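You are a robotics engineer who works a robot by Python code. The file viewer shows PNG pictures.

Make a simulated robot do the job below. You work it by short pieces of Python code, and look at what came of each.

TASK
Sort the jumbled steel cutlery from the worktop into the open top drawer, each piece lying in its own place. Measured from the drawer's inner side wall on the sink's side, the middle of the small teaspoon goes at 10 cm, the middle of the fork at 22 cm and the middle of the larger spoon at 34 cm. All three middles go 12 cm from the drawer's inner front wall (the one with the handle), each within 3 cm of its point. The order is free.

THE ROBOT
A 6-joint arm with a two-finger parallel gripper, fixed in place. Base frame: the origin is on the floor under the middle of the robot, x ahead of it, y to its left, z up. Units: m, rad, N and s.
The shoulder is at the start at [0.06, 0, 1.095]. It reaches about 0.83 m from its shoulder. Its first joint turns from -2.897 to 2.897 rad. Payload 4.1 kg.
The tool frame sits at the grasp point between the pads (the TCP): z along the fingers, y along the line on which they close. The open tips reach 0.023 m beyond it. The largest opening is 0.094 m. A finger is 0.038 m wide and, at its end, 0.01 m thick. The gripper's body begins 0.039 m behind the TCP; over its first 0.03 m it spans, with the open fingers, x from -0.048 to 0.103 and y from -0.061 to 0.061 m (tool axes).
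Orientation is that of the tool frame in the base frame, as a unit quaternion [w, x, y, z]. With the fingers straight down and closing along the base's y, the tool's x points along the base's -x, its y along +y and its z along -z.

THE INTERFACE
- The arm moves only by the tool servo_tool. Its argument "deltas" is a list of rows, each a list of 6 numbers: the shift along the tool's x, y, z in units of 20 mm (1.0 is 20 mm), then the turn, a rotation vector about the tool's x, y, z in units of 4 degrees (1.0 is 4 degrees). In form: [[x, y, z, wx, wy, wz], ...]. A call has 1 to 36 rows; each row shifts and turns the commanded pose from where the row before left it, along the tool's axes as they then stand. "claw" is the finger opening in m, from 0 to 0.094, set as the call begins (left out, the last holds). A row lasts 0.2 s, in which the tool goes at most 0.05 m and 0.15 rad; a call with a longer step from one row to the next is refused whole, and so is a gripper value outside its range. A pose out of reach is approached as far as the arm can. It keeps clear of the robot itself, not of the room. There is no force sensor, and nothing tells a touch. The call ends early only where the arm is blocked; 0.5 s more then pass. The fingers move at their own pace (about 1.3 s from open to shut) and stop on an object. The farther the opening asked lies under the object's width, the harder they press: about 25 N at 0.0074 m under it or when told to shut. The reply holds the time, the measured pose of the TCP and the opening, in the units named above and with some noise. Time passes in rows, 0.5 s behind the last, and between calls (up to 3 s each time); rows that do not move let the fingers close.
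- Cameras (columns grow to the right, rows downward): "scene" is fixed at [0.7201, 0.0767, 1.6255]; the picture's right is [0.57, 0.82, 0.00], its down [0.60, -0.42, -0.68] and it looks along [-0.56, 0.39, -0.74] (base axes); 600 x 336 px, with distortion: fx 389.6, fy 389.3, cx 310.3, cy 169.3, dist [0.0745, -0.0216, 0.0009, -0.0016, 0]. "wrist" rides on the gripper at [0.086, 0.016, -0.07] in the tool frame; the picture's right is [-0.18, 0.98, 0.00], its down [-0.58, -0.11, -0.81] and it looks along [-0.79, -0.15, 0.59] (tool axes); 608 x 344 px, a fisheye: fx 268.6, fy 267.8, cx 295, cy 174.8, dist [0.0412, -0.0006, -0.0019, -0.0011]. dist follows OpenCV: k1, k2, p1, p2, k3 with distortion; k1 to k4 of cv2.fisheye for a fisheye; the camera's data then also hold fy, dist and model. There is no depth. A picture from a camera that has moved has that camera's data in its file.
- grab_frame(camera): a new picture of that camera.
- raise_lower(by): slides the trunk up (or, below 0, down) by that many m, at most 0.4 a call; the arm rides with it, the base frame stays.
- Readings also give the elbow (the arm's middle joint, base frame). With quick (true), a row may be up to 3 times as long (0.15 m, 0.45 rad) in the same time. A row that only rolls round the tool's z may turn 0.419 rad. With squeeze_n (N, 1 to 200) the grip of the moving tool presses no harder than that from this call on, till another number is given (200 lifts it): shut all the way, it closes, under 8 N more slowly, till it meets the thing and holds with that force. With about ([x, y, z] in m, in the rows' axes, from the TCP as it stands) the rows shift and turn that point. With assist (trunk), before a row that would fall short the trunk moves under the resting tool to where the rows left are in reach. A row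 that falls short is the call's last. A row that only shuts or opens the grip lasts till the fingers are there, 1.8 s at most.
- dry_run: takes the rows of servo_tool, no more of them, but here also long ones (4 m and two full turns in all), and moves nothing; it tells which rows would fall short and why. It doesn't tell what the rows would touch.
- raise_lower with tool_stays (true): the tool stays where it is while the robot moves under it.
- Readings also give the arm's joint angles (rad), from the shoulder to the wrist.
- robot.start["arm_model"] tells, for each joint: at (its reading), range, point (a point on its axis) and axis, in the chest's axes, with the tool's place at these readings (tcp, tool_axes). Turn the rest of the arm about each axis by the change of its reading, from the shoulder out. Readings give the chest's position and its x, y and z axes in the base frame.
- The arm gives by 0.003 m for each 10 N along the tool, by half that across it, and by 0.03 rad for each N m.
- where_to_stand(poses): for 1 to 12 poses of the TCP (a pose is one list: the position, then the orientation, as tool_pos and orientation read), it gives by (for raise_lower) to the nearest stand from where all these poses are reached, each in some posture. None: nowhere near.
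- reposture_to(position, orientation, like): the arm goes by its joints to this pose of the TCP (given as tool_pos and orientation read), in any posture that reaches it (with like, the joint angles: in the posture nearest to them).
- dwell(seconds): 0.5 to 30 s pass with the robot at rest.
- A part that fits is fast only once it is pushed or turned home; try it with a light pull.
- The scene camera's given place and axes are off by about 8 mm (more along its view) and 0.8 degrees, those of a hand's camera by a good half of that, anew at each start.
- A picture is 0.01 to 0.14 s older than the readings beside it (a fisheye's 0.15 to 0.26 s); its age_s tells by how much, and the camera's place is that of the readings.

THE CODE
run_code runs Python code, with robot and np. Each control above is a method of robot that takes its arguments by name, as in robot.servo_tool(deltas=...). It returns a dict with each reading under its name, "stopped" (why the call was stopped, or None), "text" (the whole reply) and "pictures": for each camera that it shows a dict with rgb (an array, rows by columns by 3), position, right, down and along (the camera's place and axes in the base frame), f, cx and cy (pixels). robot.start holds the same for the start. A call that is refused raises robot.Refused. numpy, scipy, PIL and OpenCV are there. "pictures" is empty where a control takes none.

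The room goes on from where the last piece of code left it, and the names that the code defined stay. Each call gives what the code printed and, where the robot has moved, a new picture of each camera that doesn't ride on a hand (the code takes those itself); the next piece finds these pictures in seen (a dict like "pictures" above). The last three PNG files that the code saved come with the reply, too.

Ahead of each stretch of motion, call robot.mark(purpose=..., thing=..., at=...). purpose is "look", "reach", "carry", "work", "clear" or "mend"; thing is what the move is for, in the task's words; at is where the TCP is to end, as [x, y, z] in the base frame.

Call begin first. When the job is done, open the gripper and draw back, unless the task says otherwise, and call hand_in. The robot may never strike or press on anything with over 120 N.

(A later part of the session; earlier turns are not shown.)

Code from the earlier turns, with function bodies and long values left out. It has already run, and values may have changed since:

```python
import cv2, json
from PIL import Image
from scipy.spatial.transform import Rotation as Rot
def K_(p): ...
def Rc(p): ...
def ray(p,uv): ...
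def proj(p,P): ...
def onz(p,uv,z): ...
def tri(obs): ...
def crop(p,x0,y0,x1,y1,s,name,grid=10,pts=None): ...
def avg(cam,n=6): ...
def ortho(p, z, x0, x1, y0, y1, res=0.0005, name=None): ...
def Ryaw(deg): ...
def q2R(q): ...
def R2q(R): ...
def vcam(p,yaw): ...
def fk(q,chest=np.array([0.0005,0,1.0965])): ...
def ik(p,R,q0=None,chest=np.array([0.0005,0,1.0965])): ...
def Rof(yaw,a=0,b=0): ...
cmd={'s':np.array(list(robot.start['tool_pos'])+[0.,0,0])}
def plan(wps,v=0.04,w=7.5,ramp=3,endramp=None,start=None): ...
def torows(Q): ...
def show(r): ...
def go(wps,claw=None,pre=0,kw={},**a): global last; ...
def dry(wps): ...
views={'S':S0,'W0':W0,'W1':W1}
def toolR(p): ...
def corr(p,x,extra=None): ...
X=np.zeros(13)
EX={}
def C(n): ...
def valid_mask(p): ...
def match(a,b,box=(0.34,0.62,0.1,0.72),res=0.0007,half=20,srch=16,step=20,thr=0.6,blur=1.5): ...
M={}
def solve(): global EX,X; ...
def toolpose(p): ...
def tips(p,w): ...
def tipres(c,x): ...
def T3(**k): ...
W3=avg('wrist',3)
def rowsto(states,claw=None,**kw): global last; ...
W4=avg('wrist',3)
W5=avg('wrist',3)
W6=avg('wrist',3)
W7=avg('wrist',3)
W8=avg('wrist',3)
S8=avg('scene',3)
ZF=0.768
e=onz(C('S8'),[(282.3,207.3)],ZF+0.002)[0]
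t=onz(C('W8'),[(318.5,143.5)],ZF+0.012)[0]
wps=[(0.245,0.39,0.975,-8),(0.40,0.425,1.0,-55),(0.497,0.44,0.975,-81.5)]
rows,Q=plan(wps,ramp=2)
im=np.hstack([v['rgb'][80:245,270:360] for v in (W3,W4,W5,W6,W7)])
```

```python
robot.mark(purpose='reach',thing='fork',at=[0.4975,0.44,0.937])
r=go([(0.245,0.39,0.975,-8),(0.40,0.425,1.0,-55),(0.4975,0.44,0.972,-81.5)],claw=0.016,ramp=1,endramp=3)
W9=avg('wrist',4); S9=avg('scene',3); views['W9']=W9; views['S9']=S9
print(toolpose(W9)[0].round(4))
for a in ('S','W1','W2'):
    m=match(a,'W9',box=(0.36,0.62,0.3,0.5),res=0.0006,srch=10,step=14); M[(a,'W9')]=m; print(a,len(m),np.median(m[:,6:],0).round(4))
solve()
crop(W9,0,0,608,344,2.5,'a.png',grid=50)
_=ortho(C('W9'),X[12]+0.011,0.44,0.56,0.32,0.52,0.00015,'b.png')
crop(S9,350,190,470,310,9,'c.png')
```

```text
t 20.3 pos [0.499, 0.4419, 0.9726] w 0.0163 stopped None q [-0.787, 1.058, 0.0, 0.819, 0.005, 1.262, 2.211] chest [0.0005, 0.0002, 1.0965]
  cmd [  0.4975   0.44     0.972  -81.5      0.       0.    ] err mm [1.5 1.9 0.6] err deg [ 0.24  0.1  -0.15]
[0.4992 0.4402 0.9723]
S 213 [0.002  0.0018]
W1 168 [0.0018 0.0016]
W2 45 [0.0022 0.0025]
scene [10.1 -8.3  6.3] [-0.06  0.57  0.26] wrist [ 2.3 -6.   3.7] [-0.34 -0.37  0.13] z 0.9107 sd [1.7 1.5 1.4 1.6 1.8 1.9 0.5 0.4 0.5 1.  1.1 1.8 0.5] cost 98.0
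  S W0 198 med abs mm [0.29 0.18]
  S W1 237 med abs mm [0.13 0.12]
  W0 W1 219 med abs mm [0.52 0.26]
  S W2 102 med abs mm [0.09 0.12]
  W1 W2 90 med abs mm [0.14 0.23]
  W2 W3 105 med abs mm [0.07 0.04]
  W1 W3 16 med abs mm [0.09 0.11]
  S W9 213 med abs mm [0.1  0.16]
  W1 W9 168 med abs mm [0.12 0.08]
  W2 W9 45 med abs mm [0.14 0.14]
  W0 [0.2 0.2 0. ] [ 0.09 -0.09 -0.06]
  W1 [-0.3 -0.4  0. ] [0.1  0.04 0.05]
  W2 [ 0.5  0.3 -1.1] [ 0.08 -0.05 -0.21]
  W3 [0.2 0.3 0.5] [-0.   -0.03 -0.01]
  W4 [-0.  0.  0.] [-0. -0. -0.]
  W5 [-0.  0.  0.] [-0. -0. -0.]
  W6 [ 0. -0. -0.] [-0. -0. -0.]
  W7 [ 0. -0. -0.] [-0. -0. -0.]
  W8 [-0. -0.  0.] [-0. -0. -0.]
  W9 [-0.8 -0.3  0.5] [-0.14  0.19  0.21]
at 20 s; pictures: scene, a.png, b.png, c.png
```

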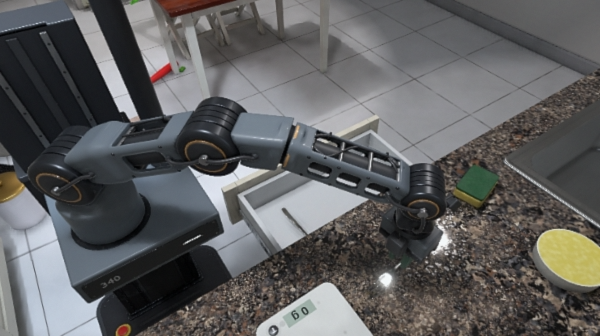

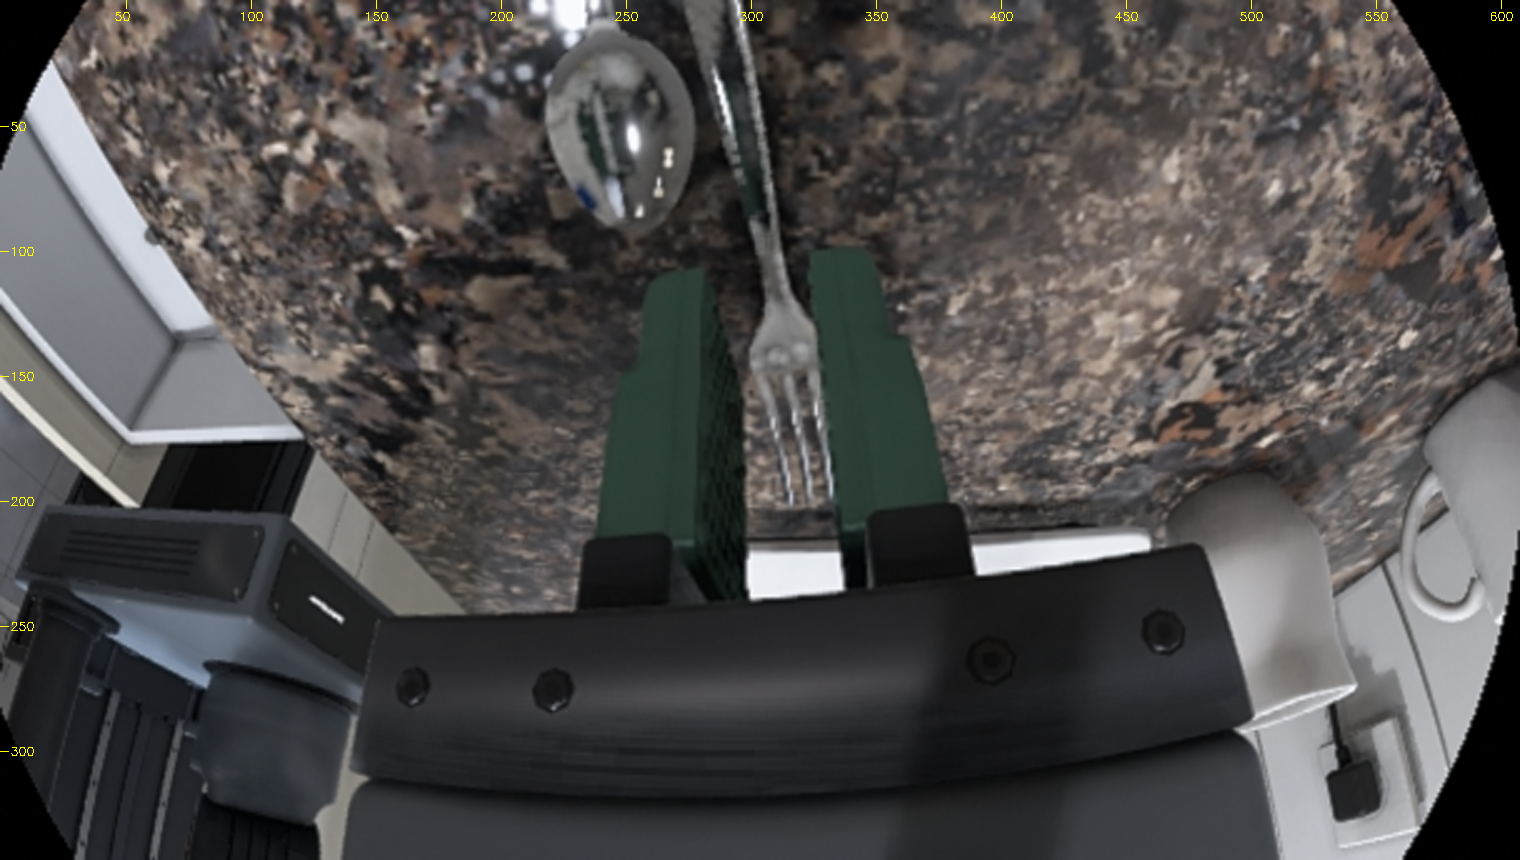

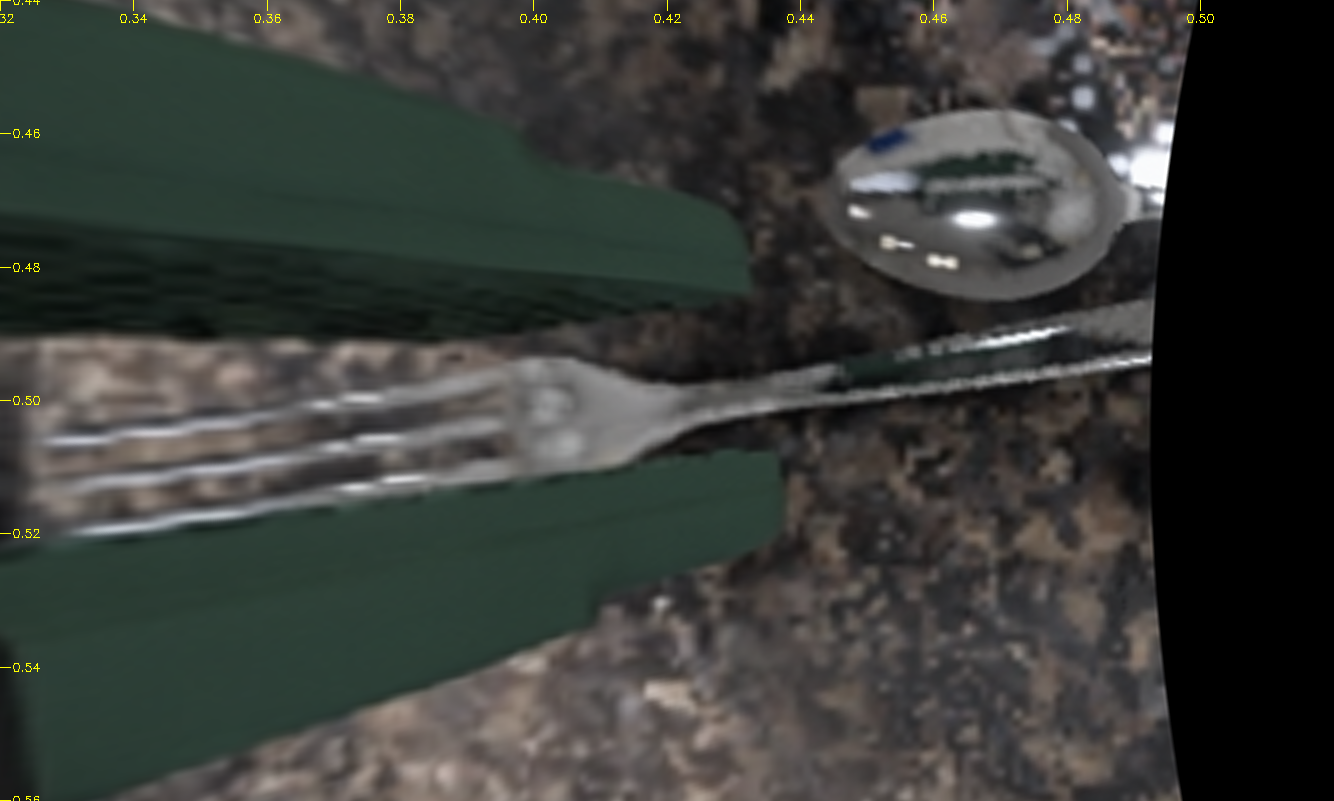

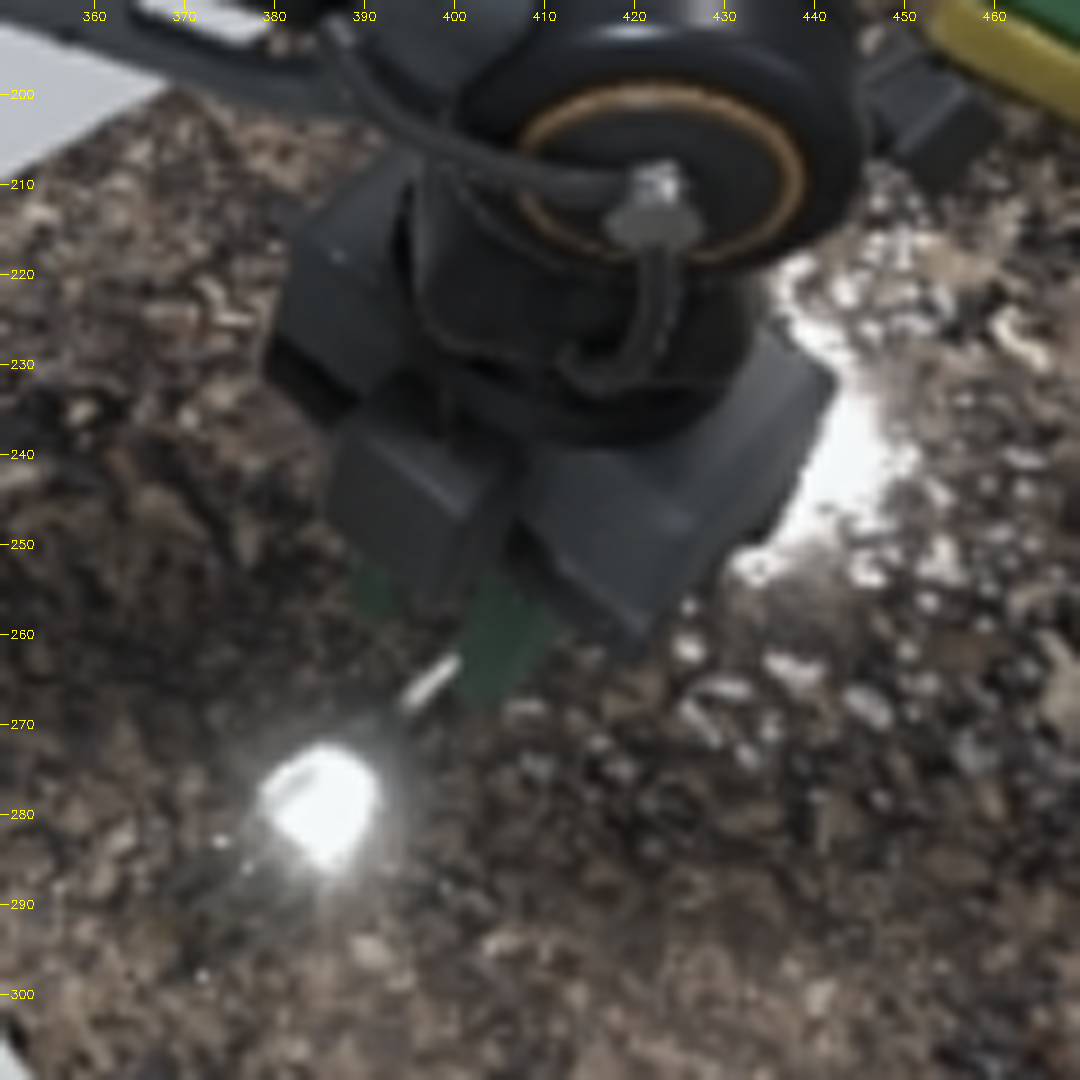

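```python
robot.mark(purpose='reach',thing='fork',at=[0.4976,0.439,0.936])
r=go([(0.4985,0.4325,0.950,-81.2)],v=0.011,ramp=1,endramp=2)
W10=avg('wrist',4); views['W10']=W10
print(toolpose(W10)[0].round(4))
m=match('W9','W10',box=(0.40,0.6,0.35,0.5),res=0.0004,srch=10,step=16); M[('W9','W10')]=m; print(len(m),np.median(m[:,6:],0).round(4))
solve()
def truetool(n):
    p=views[n]; o,Rt=toolpose(p); ex=EX.get(n,np.zeros(6)); dR=Rot.from_rotvec(ex[3:]).as_matrix()
    c0=corr(p,X)['position']
    return c0+ex[:3]+dR@(o-c0), dR@Rt
def overlay(n,z,box,res,name,w,shifts=((0,0,0),)):
    im=ortho(C(n),z,*box,res,name); im=np.array(Image.open(name)); o,Rt=truetool(n)
    for s,col in zip(shifts,((255,0,0),(0,255,255))):
        for sy in (-1,1):
            P=np.array([o+np.array(s)+Rt@np.array([a,sy*(w/2+b),0.023]) for a,b in ((-.019,0),(.019,0),(.019,.01),(-.019,.01))])
            cv2.polylines(im,[np.c_[(P[:,1]-box[2])/res,(P[:,0]-box[0])/res].round().astype(np.int32)],True,col,1)
    Image.fromarray(im).save(name); print('true tool',o.round(4))
overlay('W10',X[12]+0.011,(0.45,0.54,0.38,0.5),0.0001,'b.png',0.016,((0,0,0),(-0.0011,0.007,0)))
crop(W10,150,0,470,250,4,'a.png',grid=20)
```

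```text
t 21.5 pos [0.4998, 0.4329, 0.9506] w 0.0163 stopped None q [-0.777, 1.052, 0.0, 0.895, 0.005, 1.19, 2.19] chest [0.0006, 0.0001, 1.0965]
  cmd [  0.4985   0.4325   0.95   -81.2      0.       0.    ] err mm [1.3 0.4 0.6] err deg [ 0.25 -0.06  0.12]
[0.4985 0.4316 0.9506]
298 [-0.0011  0.0003]
scene [ 9.7 -8.   6. ] [-0.06  0.57  0.27] wrist [ 2.3 -6.   3.6] [-0.36 -0.37  0.13] z 0.9107 sd [1.7 1.5 1.4 1.6 1.8 1.8 0.5 0.4 0.5 0.9 1.1 1.7 0.5] cost 103.0
  S W0 198 med abs mm [0.28 0.19]
  S W1 237 med abs mm [0.13 0.12]
  W0 W1 219 med abs mm [0.53 0.26]
  S W2 102 med abs mm [0.09 0.12]
  W1 W2 90 med abs mm [0.14 0.23]
  W2 W3 105 med abs mm [0.07 0.04]
  W1 W3 16 med abs mm [0.1  0.11]
  S W9 213 med abs mm [0.09 0.14]
  W1 W9 168 med abs mm [0.11 0.07]
  W2 W9 45 med abs mm [0.14 0.12]
  W9 W10 298 med abs mm [0.08 0.13]
  W0 [ 0.2  0.2 -0.1] [ 0.07 -0.08 -0.05]
  W1 [-0.4 -0.4 -0. ] [0.09 0.06 0.06]
  W2 [ 0.3  0.2 -1.1] [ 0.08 -0.03 -0.2 ]
  W3 [0.1 0.3 0.5] [-0.   -0.02 -0.01]
  W4 [-0. -0. -0.] [ 0. -0.  0.]
  W5 [ 0.  0. -0.] [ 0.  0. -0.]
  W6 [-0.  0. -0.] [0. 0. 0.]
  W7 [-0.  0. -0.] [-0.  0.  0.]
  W8 [ 0.  0. -0.] [-0. -0.  0.]
  W9 [-1.  -0.3  0.3] [-0.16  0.22  0.23]
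  W10 [0.6 0.1 0.4] [ 0.01 -0.1  -0.05]
true tool [0.4991 0.4317 0.951 ]
at 21 s; pictures: scene, b.png, a.png
```

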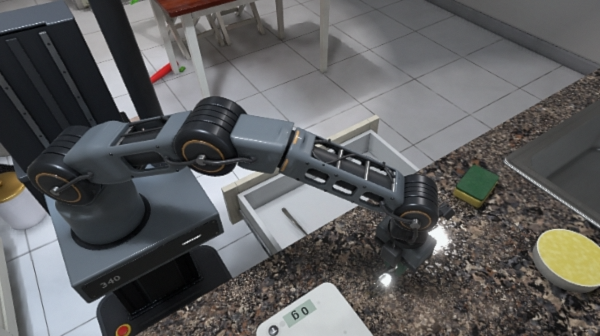

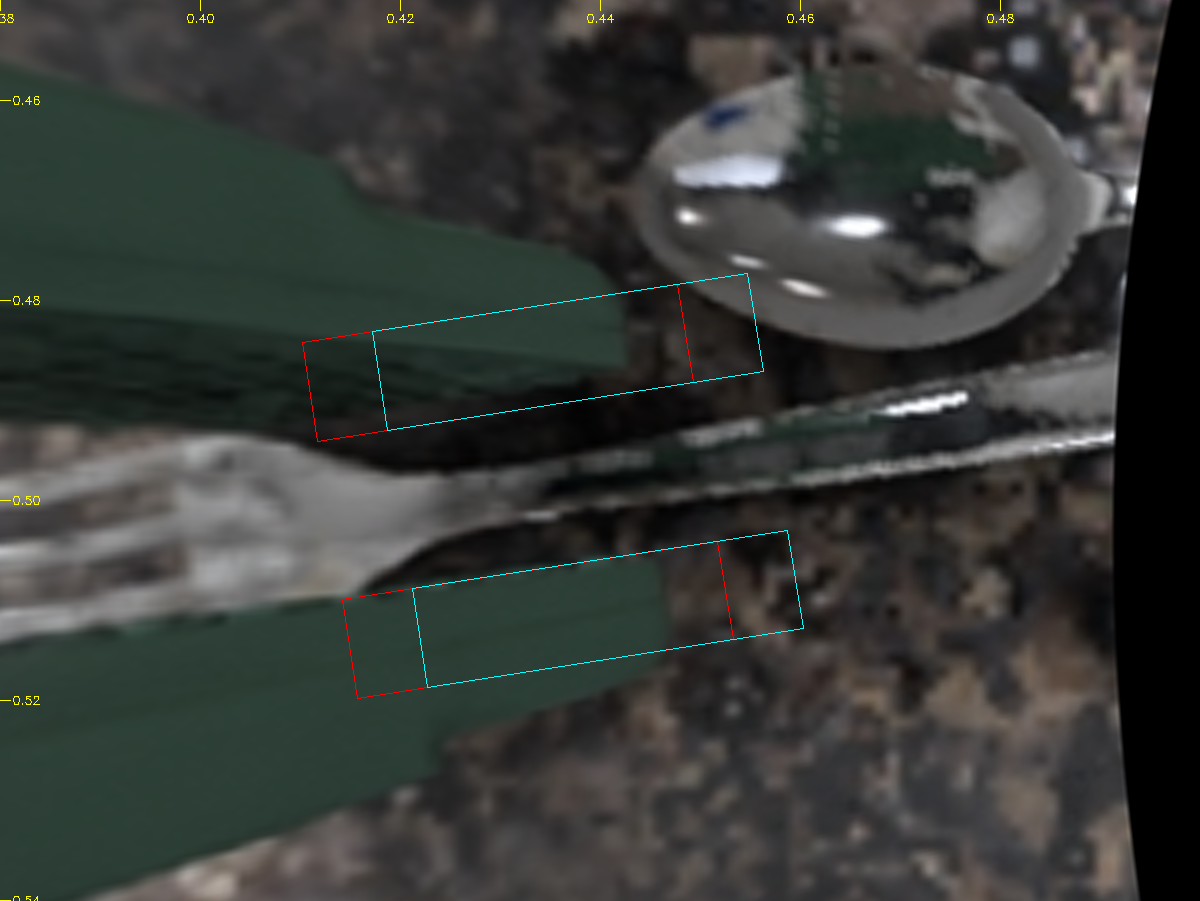

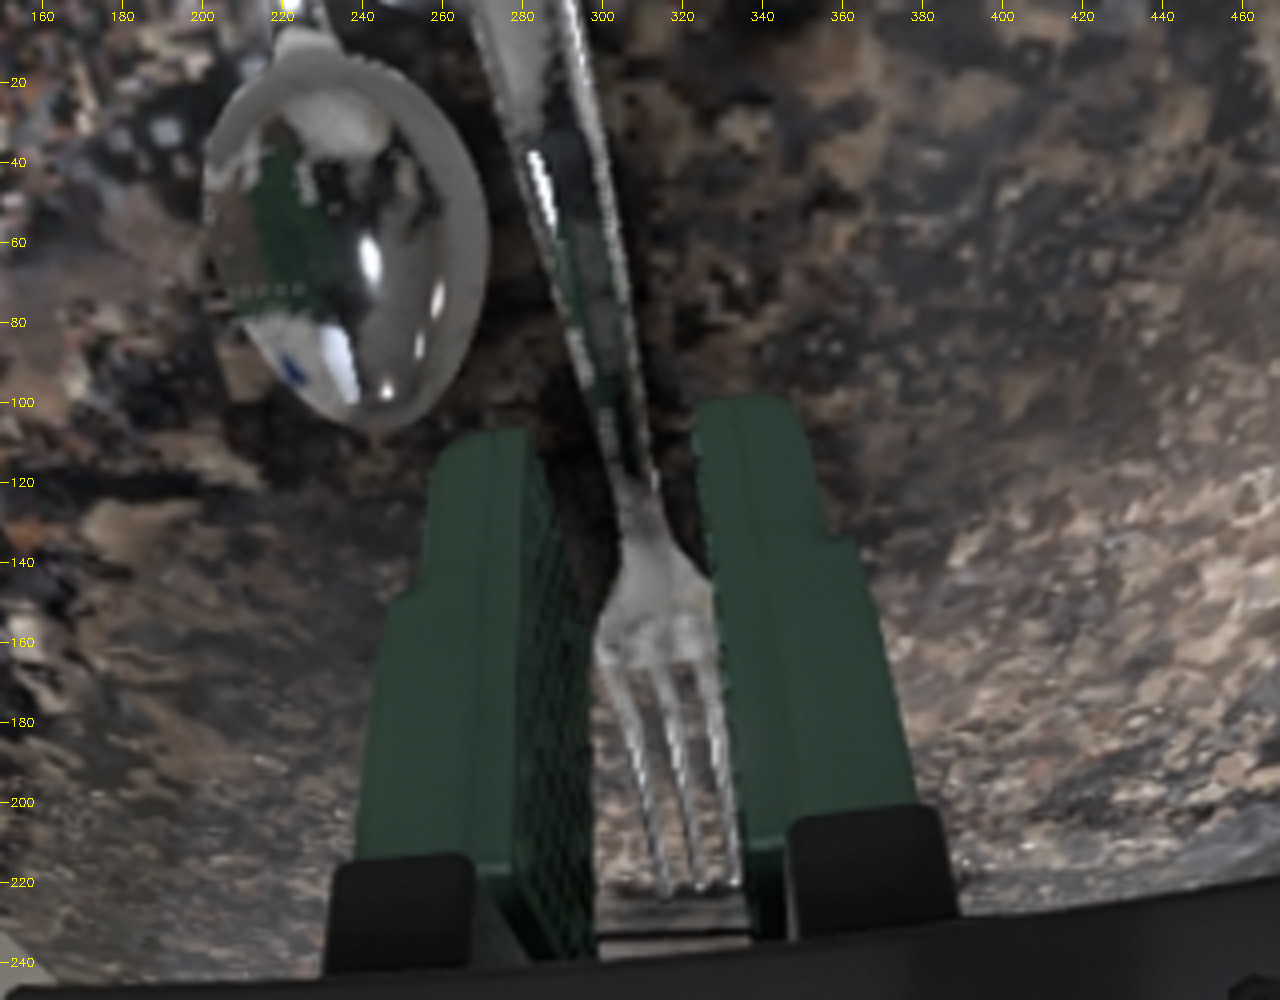

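```python
r=rowsto([(0.499,0.4325,0.9435,-81.2),(0.499,0.4335,0.9375,-81.2),(0.4984,0.4375,0.936,-81.2),(0.498,0.4398,0.9358,-81.2)])
W11=avg('wrist',4); views['W11']=W11
for k in ('W4','W5','W6','W7','W8'): 
    globals().setdefault('old',{})[k]=views.pop(k); EX.pop(k,None)
m=match('W10','W11',box=(0.42,0.6,0.38,0.5),res=0.0004,srch=10,step=16); M[('W10','W11')]=m; print(len(m),np.median(m[:,6:],0).round(4))
solve()
overlay('W11',X[12]+0.011,(0.45,0.54,0.38,0.5),0.0001,'b.png',0.016)
crop(W11,150,0,470,250,4,'a.png',grid=20)
```

```text
t 22.5 pos [0.499, 0.4412, 0.9343] w 0.0163 stopped None q [-0.785, 1.105, 0.0, 0.845, 0.005, 1.19, 2.199] chest [0.0006, 0.0002, 1.0965]
  cmd [  0.498    0.4398   0.9358 -81.2      0.       0.    ] err mm [ 1.   1.4 -1.5] err deg [ 0.25 -0.06  0.12]
170 [0.001  0.0021]
scene [10.2 -7.7  6.6] [-0.06  0.55  0.32] wrist [ 2.4 -6.1  3.6] [-0.36 -0.37  0.08] z 0.9106 sd [1.7 1.5 1.3 1.6 1.8 1.8 0.5 0.4 0.5 0.9 1.1 1.6 0.5] cost 110.8
  S W0 198 med abs mm [0.29 0.18]
  S W1 237 med abs mm [0.13 0.12]
  W0 W1 219 med abs mm [0.52 0.26]
  S W2 102 med abs mm [0.1  0.12]
  W1 W2 90 med abs mm [0.14 0.23]
  W2 W3 105 med abs mm [0.07 0.04]
  W1 W3 16 med abs mm [0.1  0.11]
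  S W9 213 med abs mm [0.1  0.13]
  W1 W9 168 med abs mm [0.11 0.07]
  W2 W9 45 med abs mm [0.13 0.13]
  W9 W10 298 med abs mm [0.07 0.19]
  W10 W11 170 med abs mm [0.09 0.12]
  W0 [ 0.1  0.1 -0. ] [ 0.07 -0.09 -0.05]
  W1 [-0.4 -0.3 -0. ] [0.09 0.06 0.07]
  W2 [ 0.4  0.4 -1.2] [ 0.09 -0.04 -0.19]
  W3 [0.2 0.5 0.4] [ 0.01 -0.03 -0.  ]
  W9 [-0.9  0.1  0.3] [-0.15  0.22  0.24]
  W10 [0.7 0.6 0.5] [ 0.03 -0.1  -0.02]
  W11 [-0.6 -1.3 -0. ] [-0.05  0.01 -0.06]
true tool [0.4995 0.4378 0.9354]
at 23 s; pictures: scene, b.png, a.png
```

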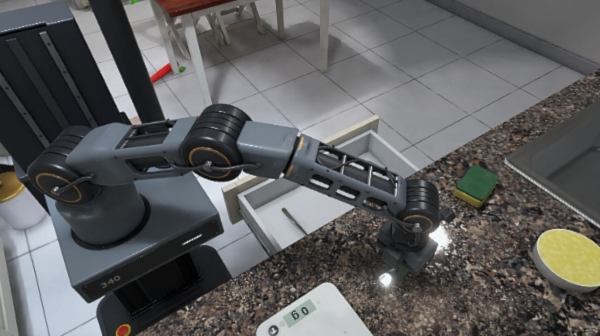

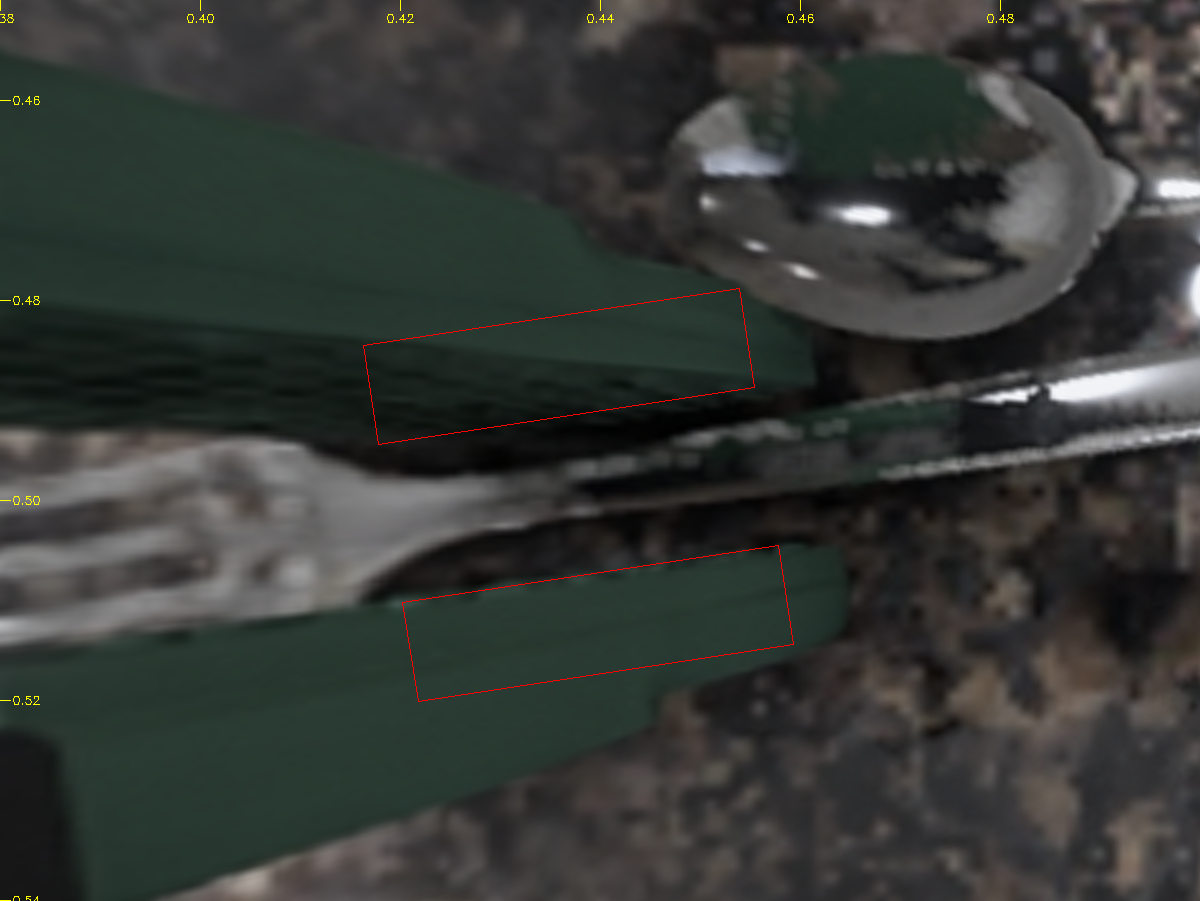

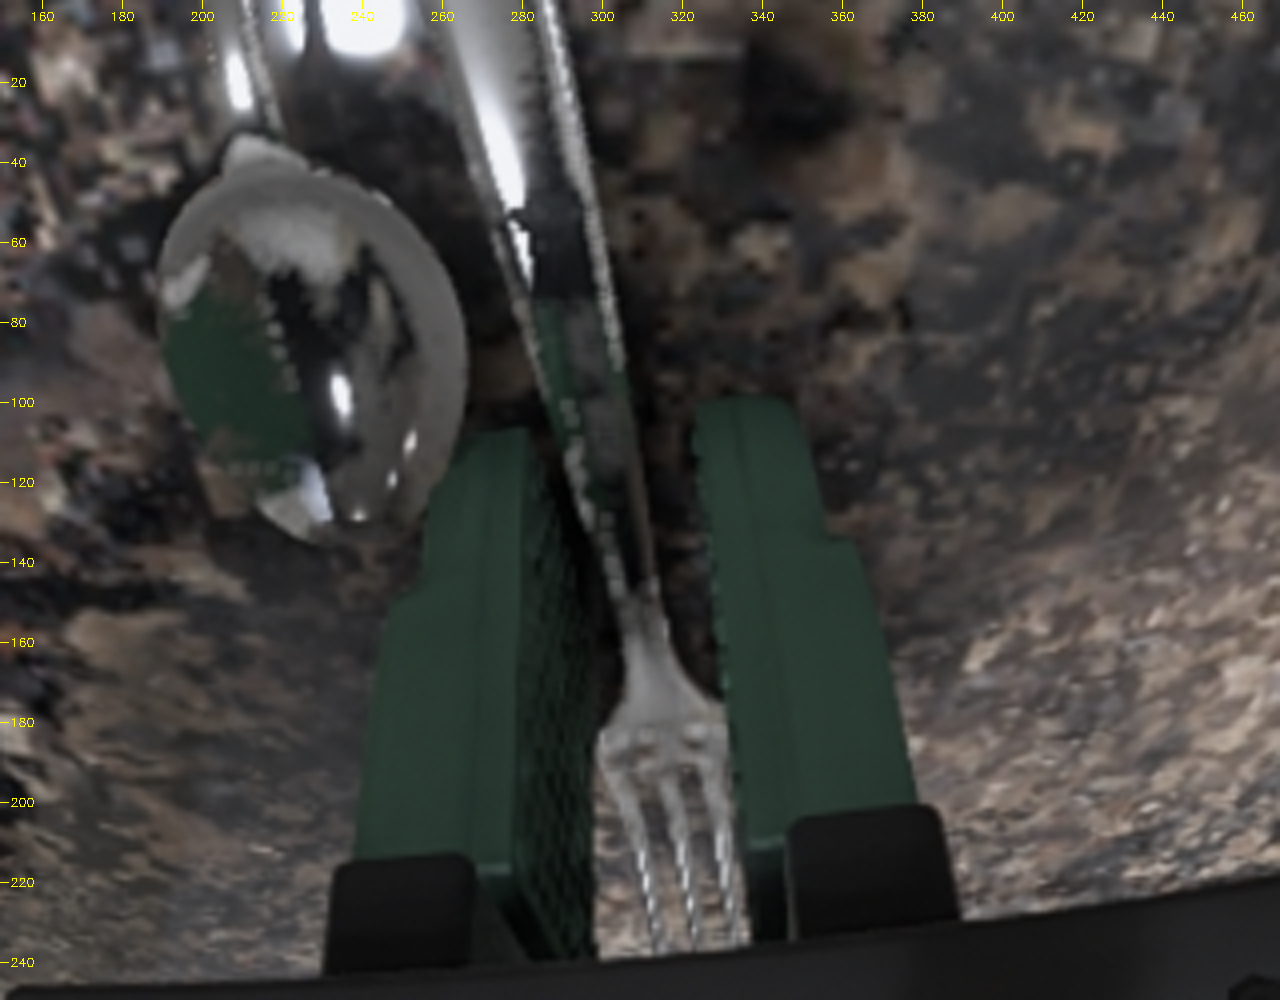

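```python
r=rowsto([tuple(cmd['s'])],claw=0.0)
W12=avg('wrist',2); print(toolpose(W12)[0].round(4)); zg_fork=r['tool_pos'][2]
assert 0.002<r['width']<0.013
robot.mark(purpose='carry',thing='fork',at=[0.218,0.4945,0.7935])
r=go([(0.4985,0.4398,0.955,-81.2),(0.494,0.441,0.975,-81.2)],v=0.022,ramp=2,endramp=1)
W13=avg('wrist',3); S13=avg('scene',3)
crop(W12,150,0,470,250,4,'a.png',grid=20)
crop(W13,150,0,470,250,4,'b.png',grid=20)
crop(S13,340,190,470,320,8,'c.png')
```

```text
t 23.4 pos [0.4989, 0.4413, 0.9342] w 0.0078 stopped None q [-0.785, 1.105, 0.0, 0.845, 0.005, 1.19, 2.199] chest [0.0006, 0.0001, 1.0965]
  cmd [  0.498    0.4398   0.9358 -81.2      0.       0.    ] err mm [ 0.9  1.5 -1.6] err deg [ 0.25 -0.06  0.12]
[0.5002 0.4392 0.9352]
t 24.4 pos [0.4926, 0.4421, 0.9747] w 0.0077 stopped None q [-0.794, 1.033, 0.0, 0.859, 0.005, 1.246, 2.208] chest [0.0007, 0.0002, 1.0965]
  cmd [  0.494   0.441   0.975 -81.2     0.      0.   ] err mm [-1.4  1.1 -0.3] err deg [ 0.25 -0.06  0.12]
at 24 s; pictures: scene, a.png, b.png, c.png
```

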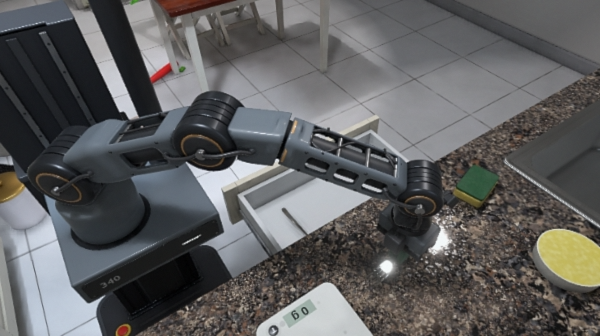

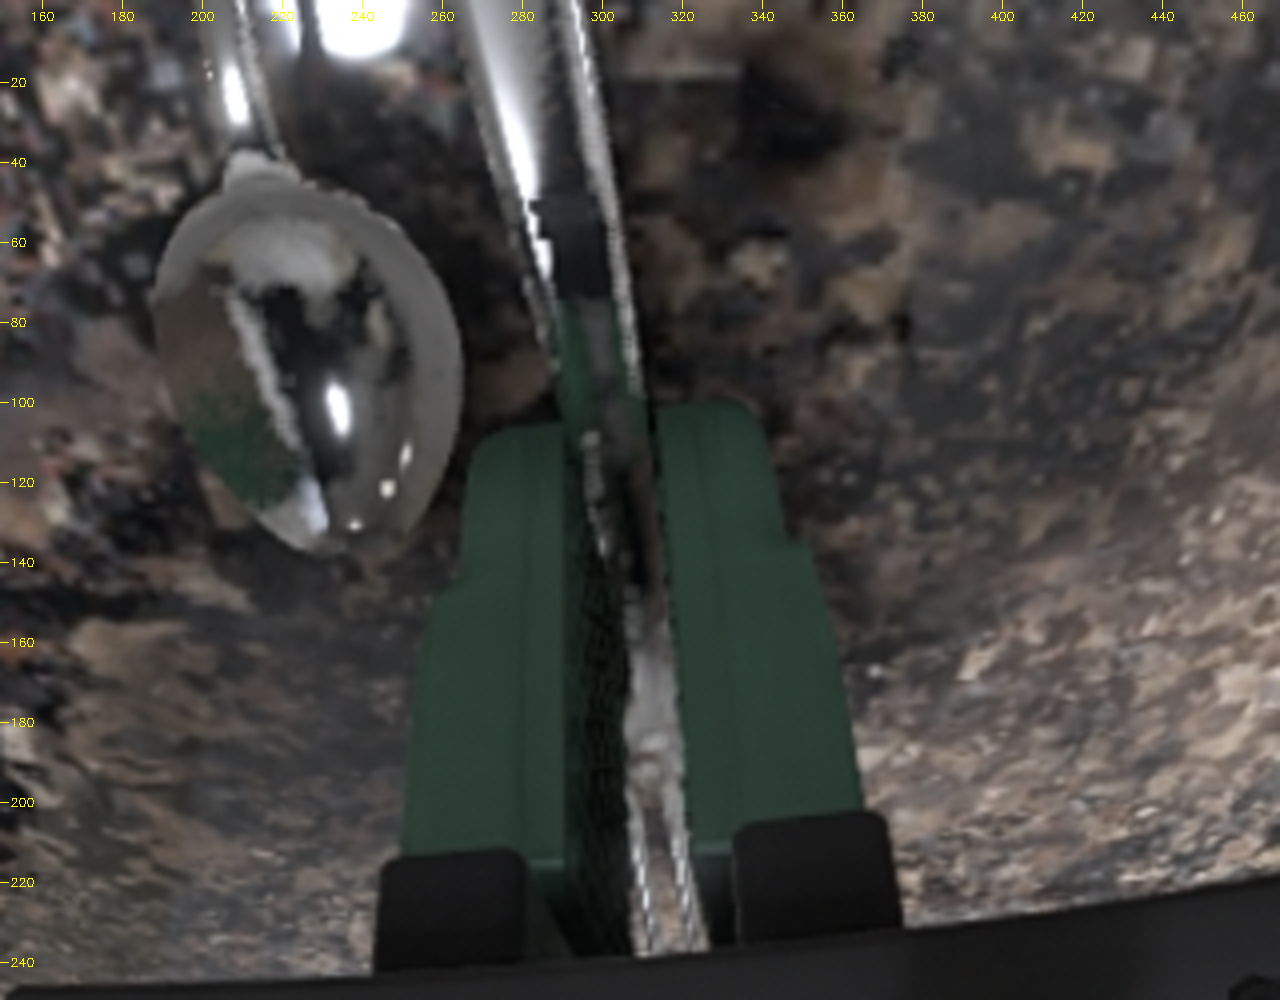

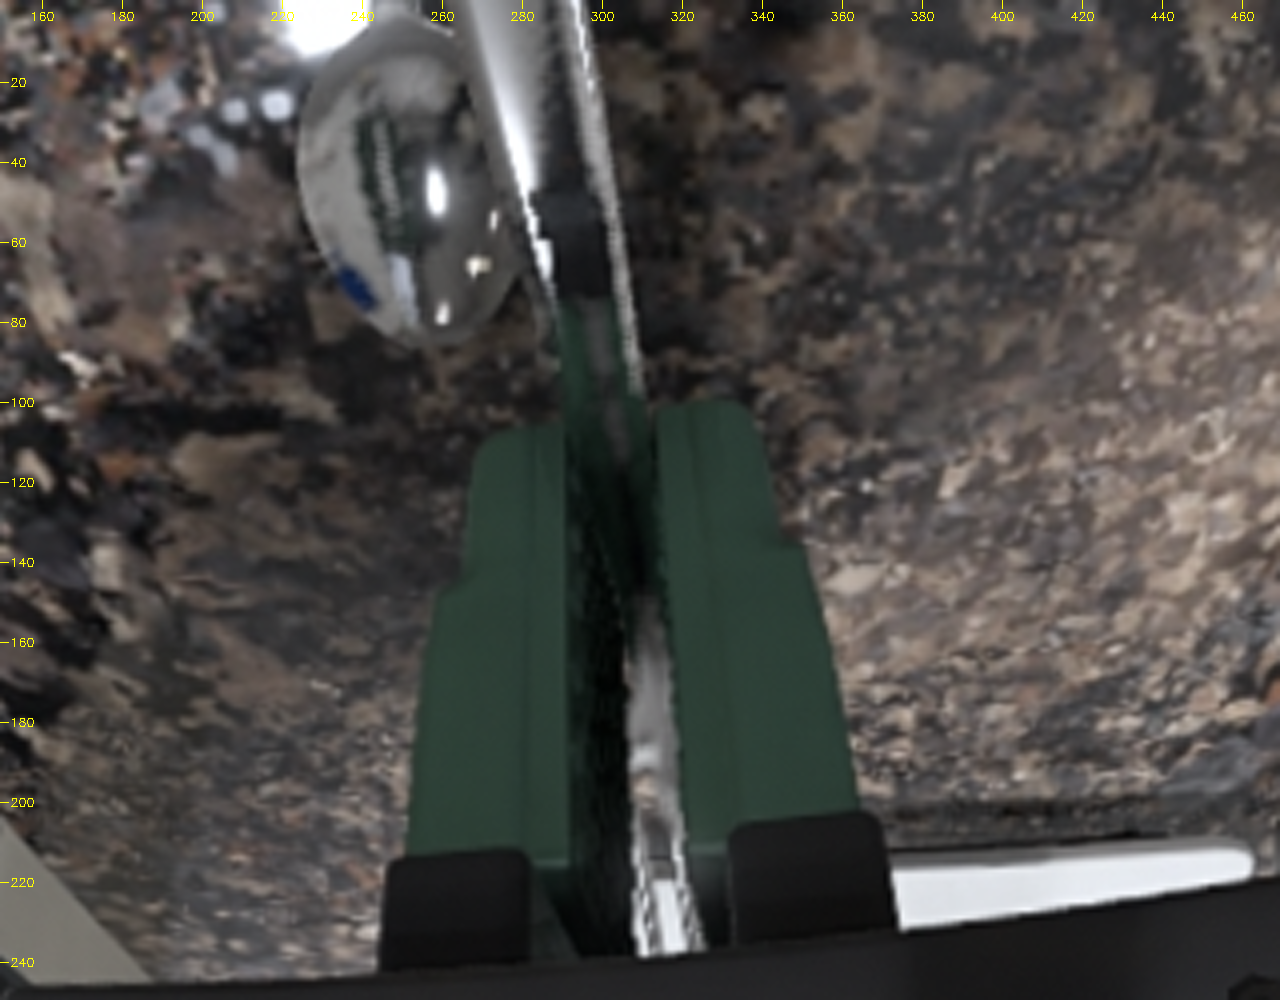

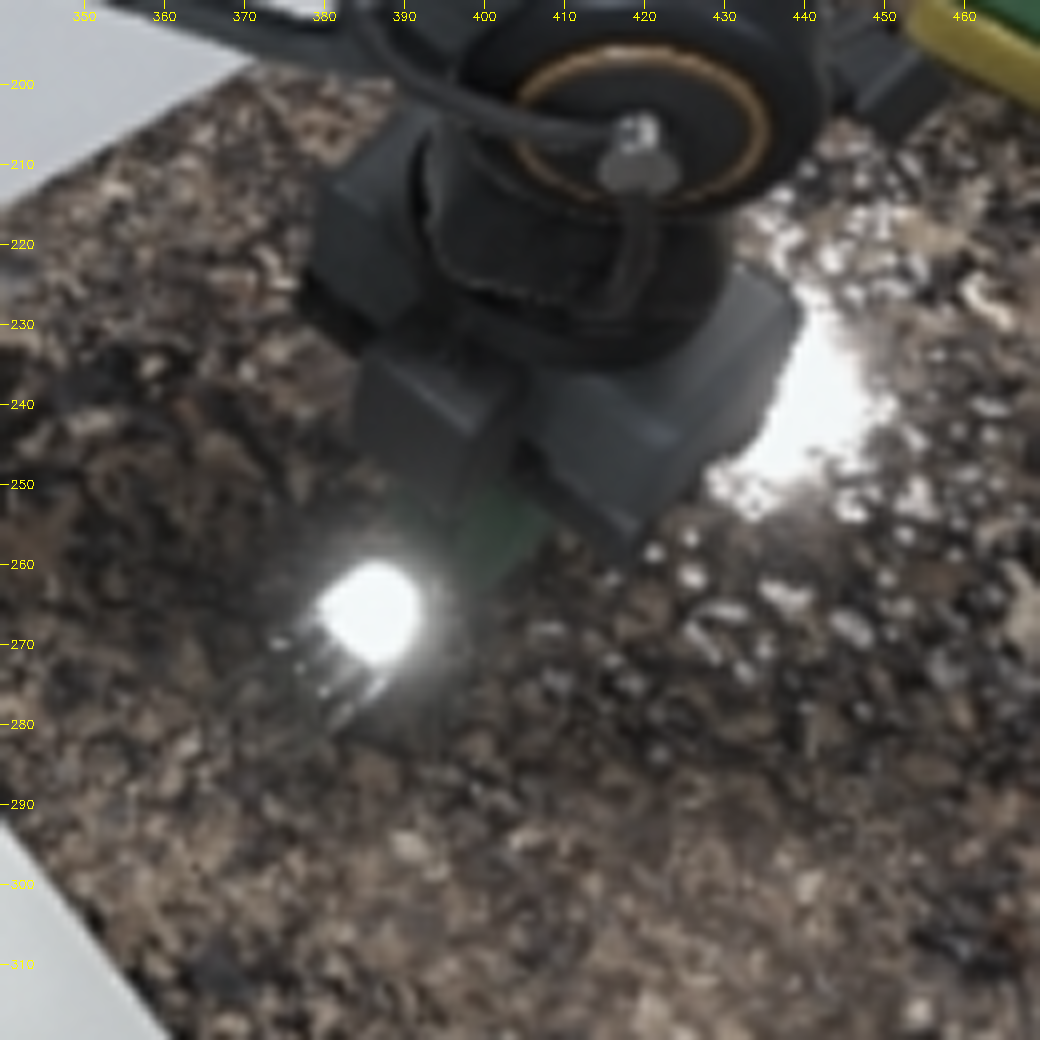

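```python
robot.mark(purpose='carry',thing='fork',at=[0.219,0.4945,0.793])
wps=[(0.33,0.475,0.99,-35),(0.215,0.4945,0.955,0),(0.215,0.4945,0.86,0),(0.219,0.4945,0.7935,0)]
rows,Q=plan(wps,v=0.038,ramp=2,endramp=5); print(len(rows),robot.dry_run(deltas=rows)['text']); print(Q[-11:,:4].round(3))
r=go(wps,v=0.038,ramp=2,endramp=5)
W14=avg('wrist',3); S14=avg('scene',3); views['W14']=W14
print(toolpose(W14)[0].round(4))
crop(W14,0,0,608,344,2.5,'a.png',grid=50)
crop(S14,220,110,460,310,6,'b.png')
```

```text
19 every row is in reach
[[  0.289   0.482   0.987 -22.642]
 [  0.265   0.486   0.982 -15.501]
 [  0.242   0.49    0.976  -8.359]
 [  0.219   0.494   0.963  -1.218]
 [  0.215   0.494   0.928   0.   ]
 [  0.215   0.494   0.892   0.   ]
 [  0.215   0.494   0.859   0.   ]
 [  0.216   0.494   0.833   0.   ]
 [  0.217   0.494   0.813   0.   ]
 [  0.218   0.494   0.8     0.   ]
 [  0.219   0.494   0.794   0.   ]]
t 28.6 pos [0.2203, 0.4959, 0.7946] w 0.0077 stopped None q [-1.258, 1.052, 0.0, 1.445, -0.003, 0.648, 1.26] chest [0.0005, 0.0001, 1.0965]
  cmd [0.219  0.4945 0.7935 0.     0.     0.    ] err mm [1.3 1.4 1.1] err deg [ 0.   -0.11  0.  ]
[0.2182 0.4945 0.7943]
at 29 s; pictures: scene, a.png, b.png
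```

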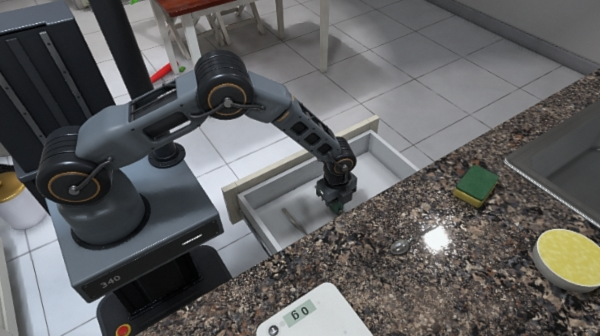

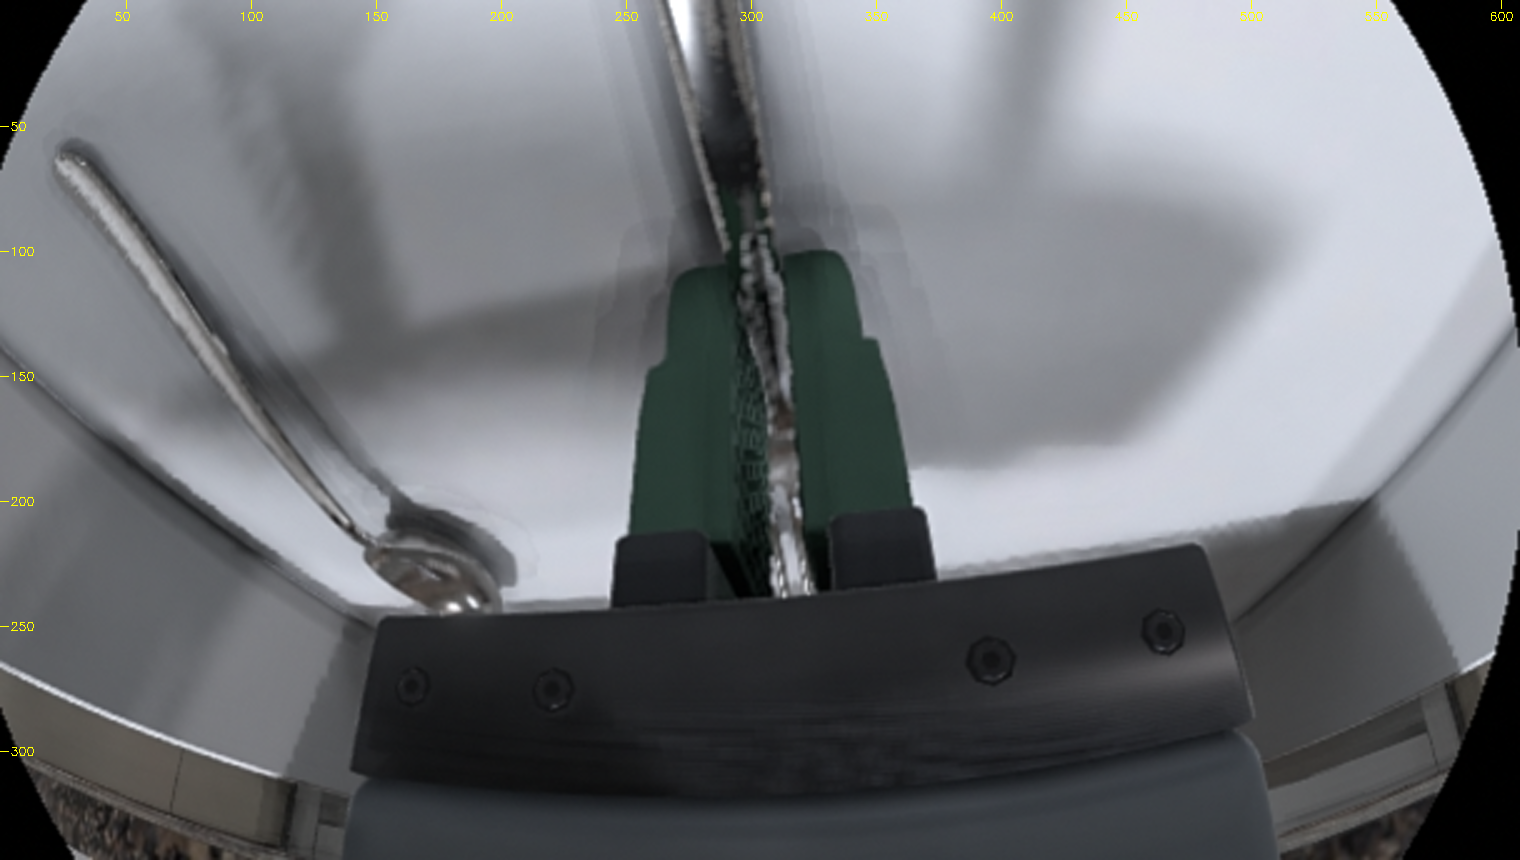

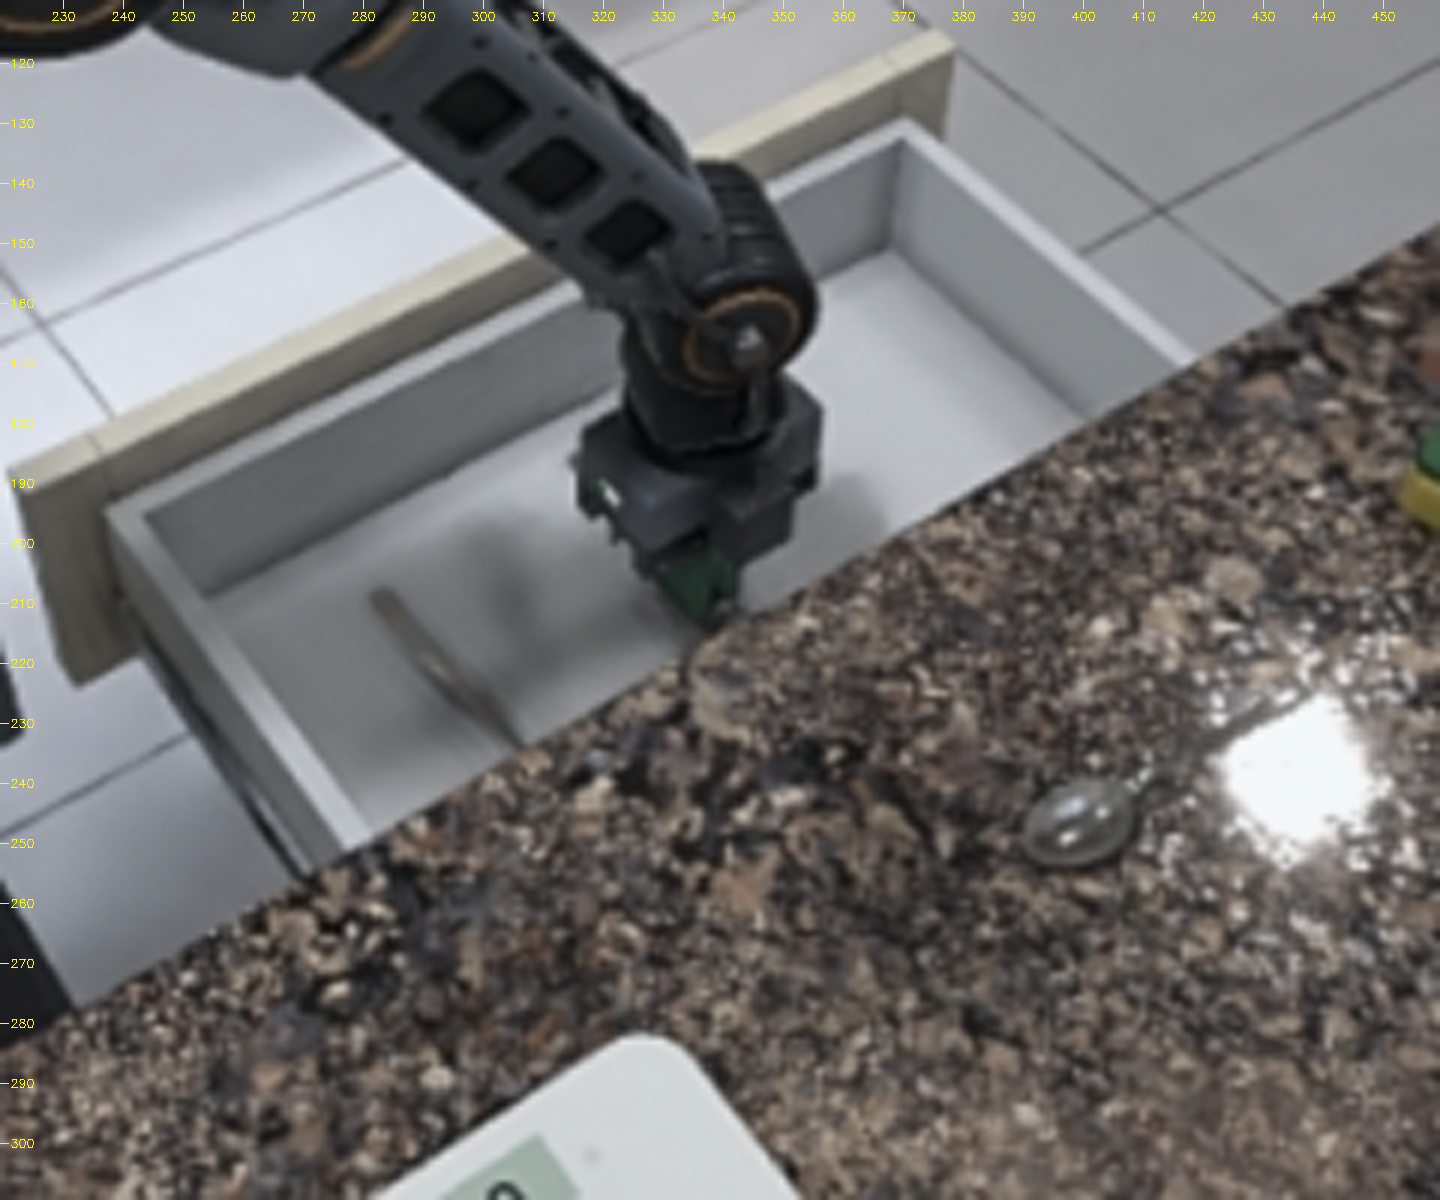

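```python
robot.mark(purpose='clear',thing='fork',at=[0.221,0.496,0.90])
s=cmd['s'].copy(); s[2]-=0.001
rows,Q=plan([(0.221,0.496,0.90,0)],v=0.035,ramp=2,endramp=1,start=s)
r=rowsto([tuple(s)]*3+[tuple(q) for q in Q[1:]],claw=0.022)
W15=avg('wrist',3); S15=avg('scene',3); views['W15']=W15; views['S15']=S15
crop(W15,0,0,608,344,2.5,'a.png',grid=50)
_=ortho(C('S15'),ZF+0.002,0.08,0.30,0.26,0.76,0.0004,'b.png')
_=ortho(C('S15'),X[12]+0.009,0.42,0.52,0.42,0.62,0.00016,'c.png')
wps=[(0.245,0.50,0.975,-8,-1),(0.38,0.51,0.995,-60,-5),(0.462,0.514,0.968,-90.5,-7),(0.466,0.514,0.936,-90.5,-7)]
rows,Q=plan(wps,ramp=1); print(len(rows),robot.dry_run(deltas=rows)['text'])
```

```text
t 30.5 pos [0.2187, 0.4958, 0.9002] w 0.0225 stopped None q [-1.258, 0.815, 0.0, 1.517, -0.003, 0.812, 1.26] chest [0.0005, -0.0001, 1.0965]
  cmd [0.221 0.496 0.9   0.    0.    0.   ] err mm [-2.3 -0.2  0.2] err deg [ 0.   -0.11  0.  ]
15 every row is in reach
at 30 s; pictures: scene, a.png, b.png, c.png
```

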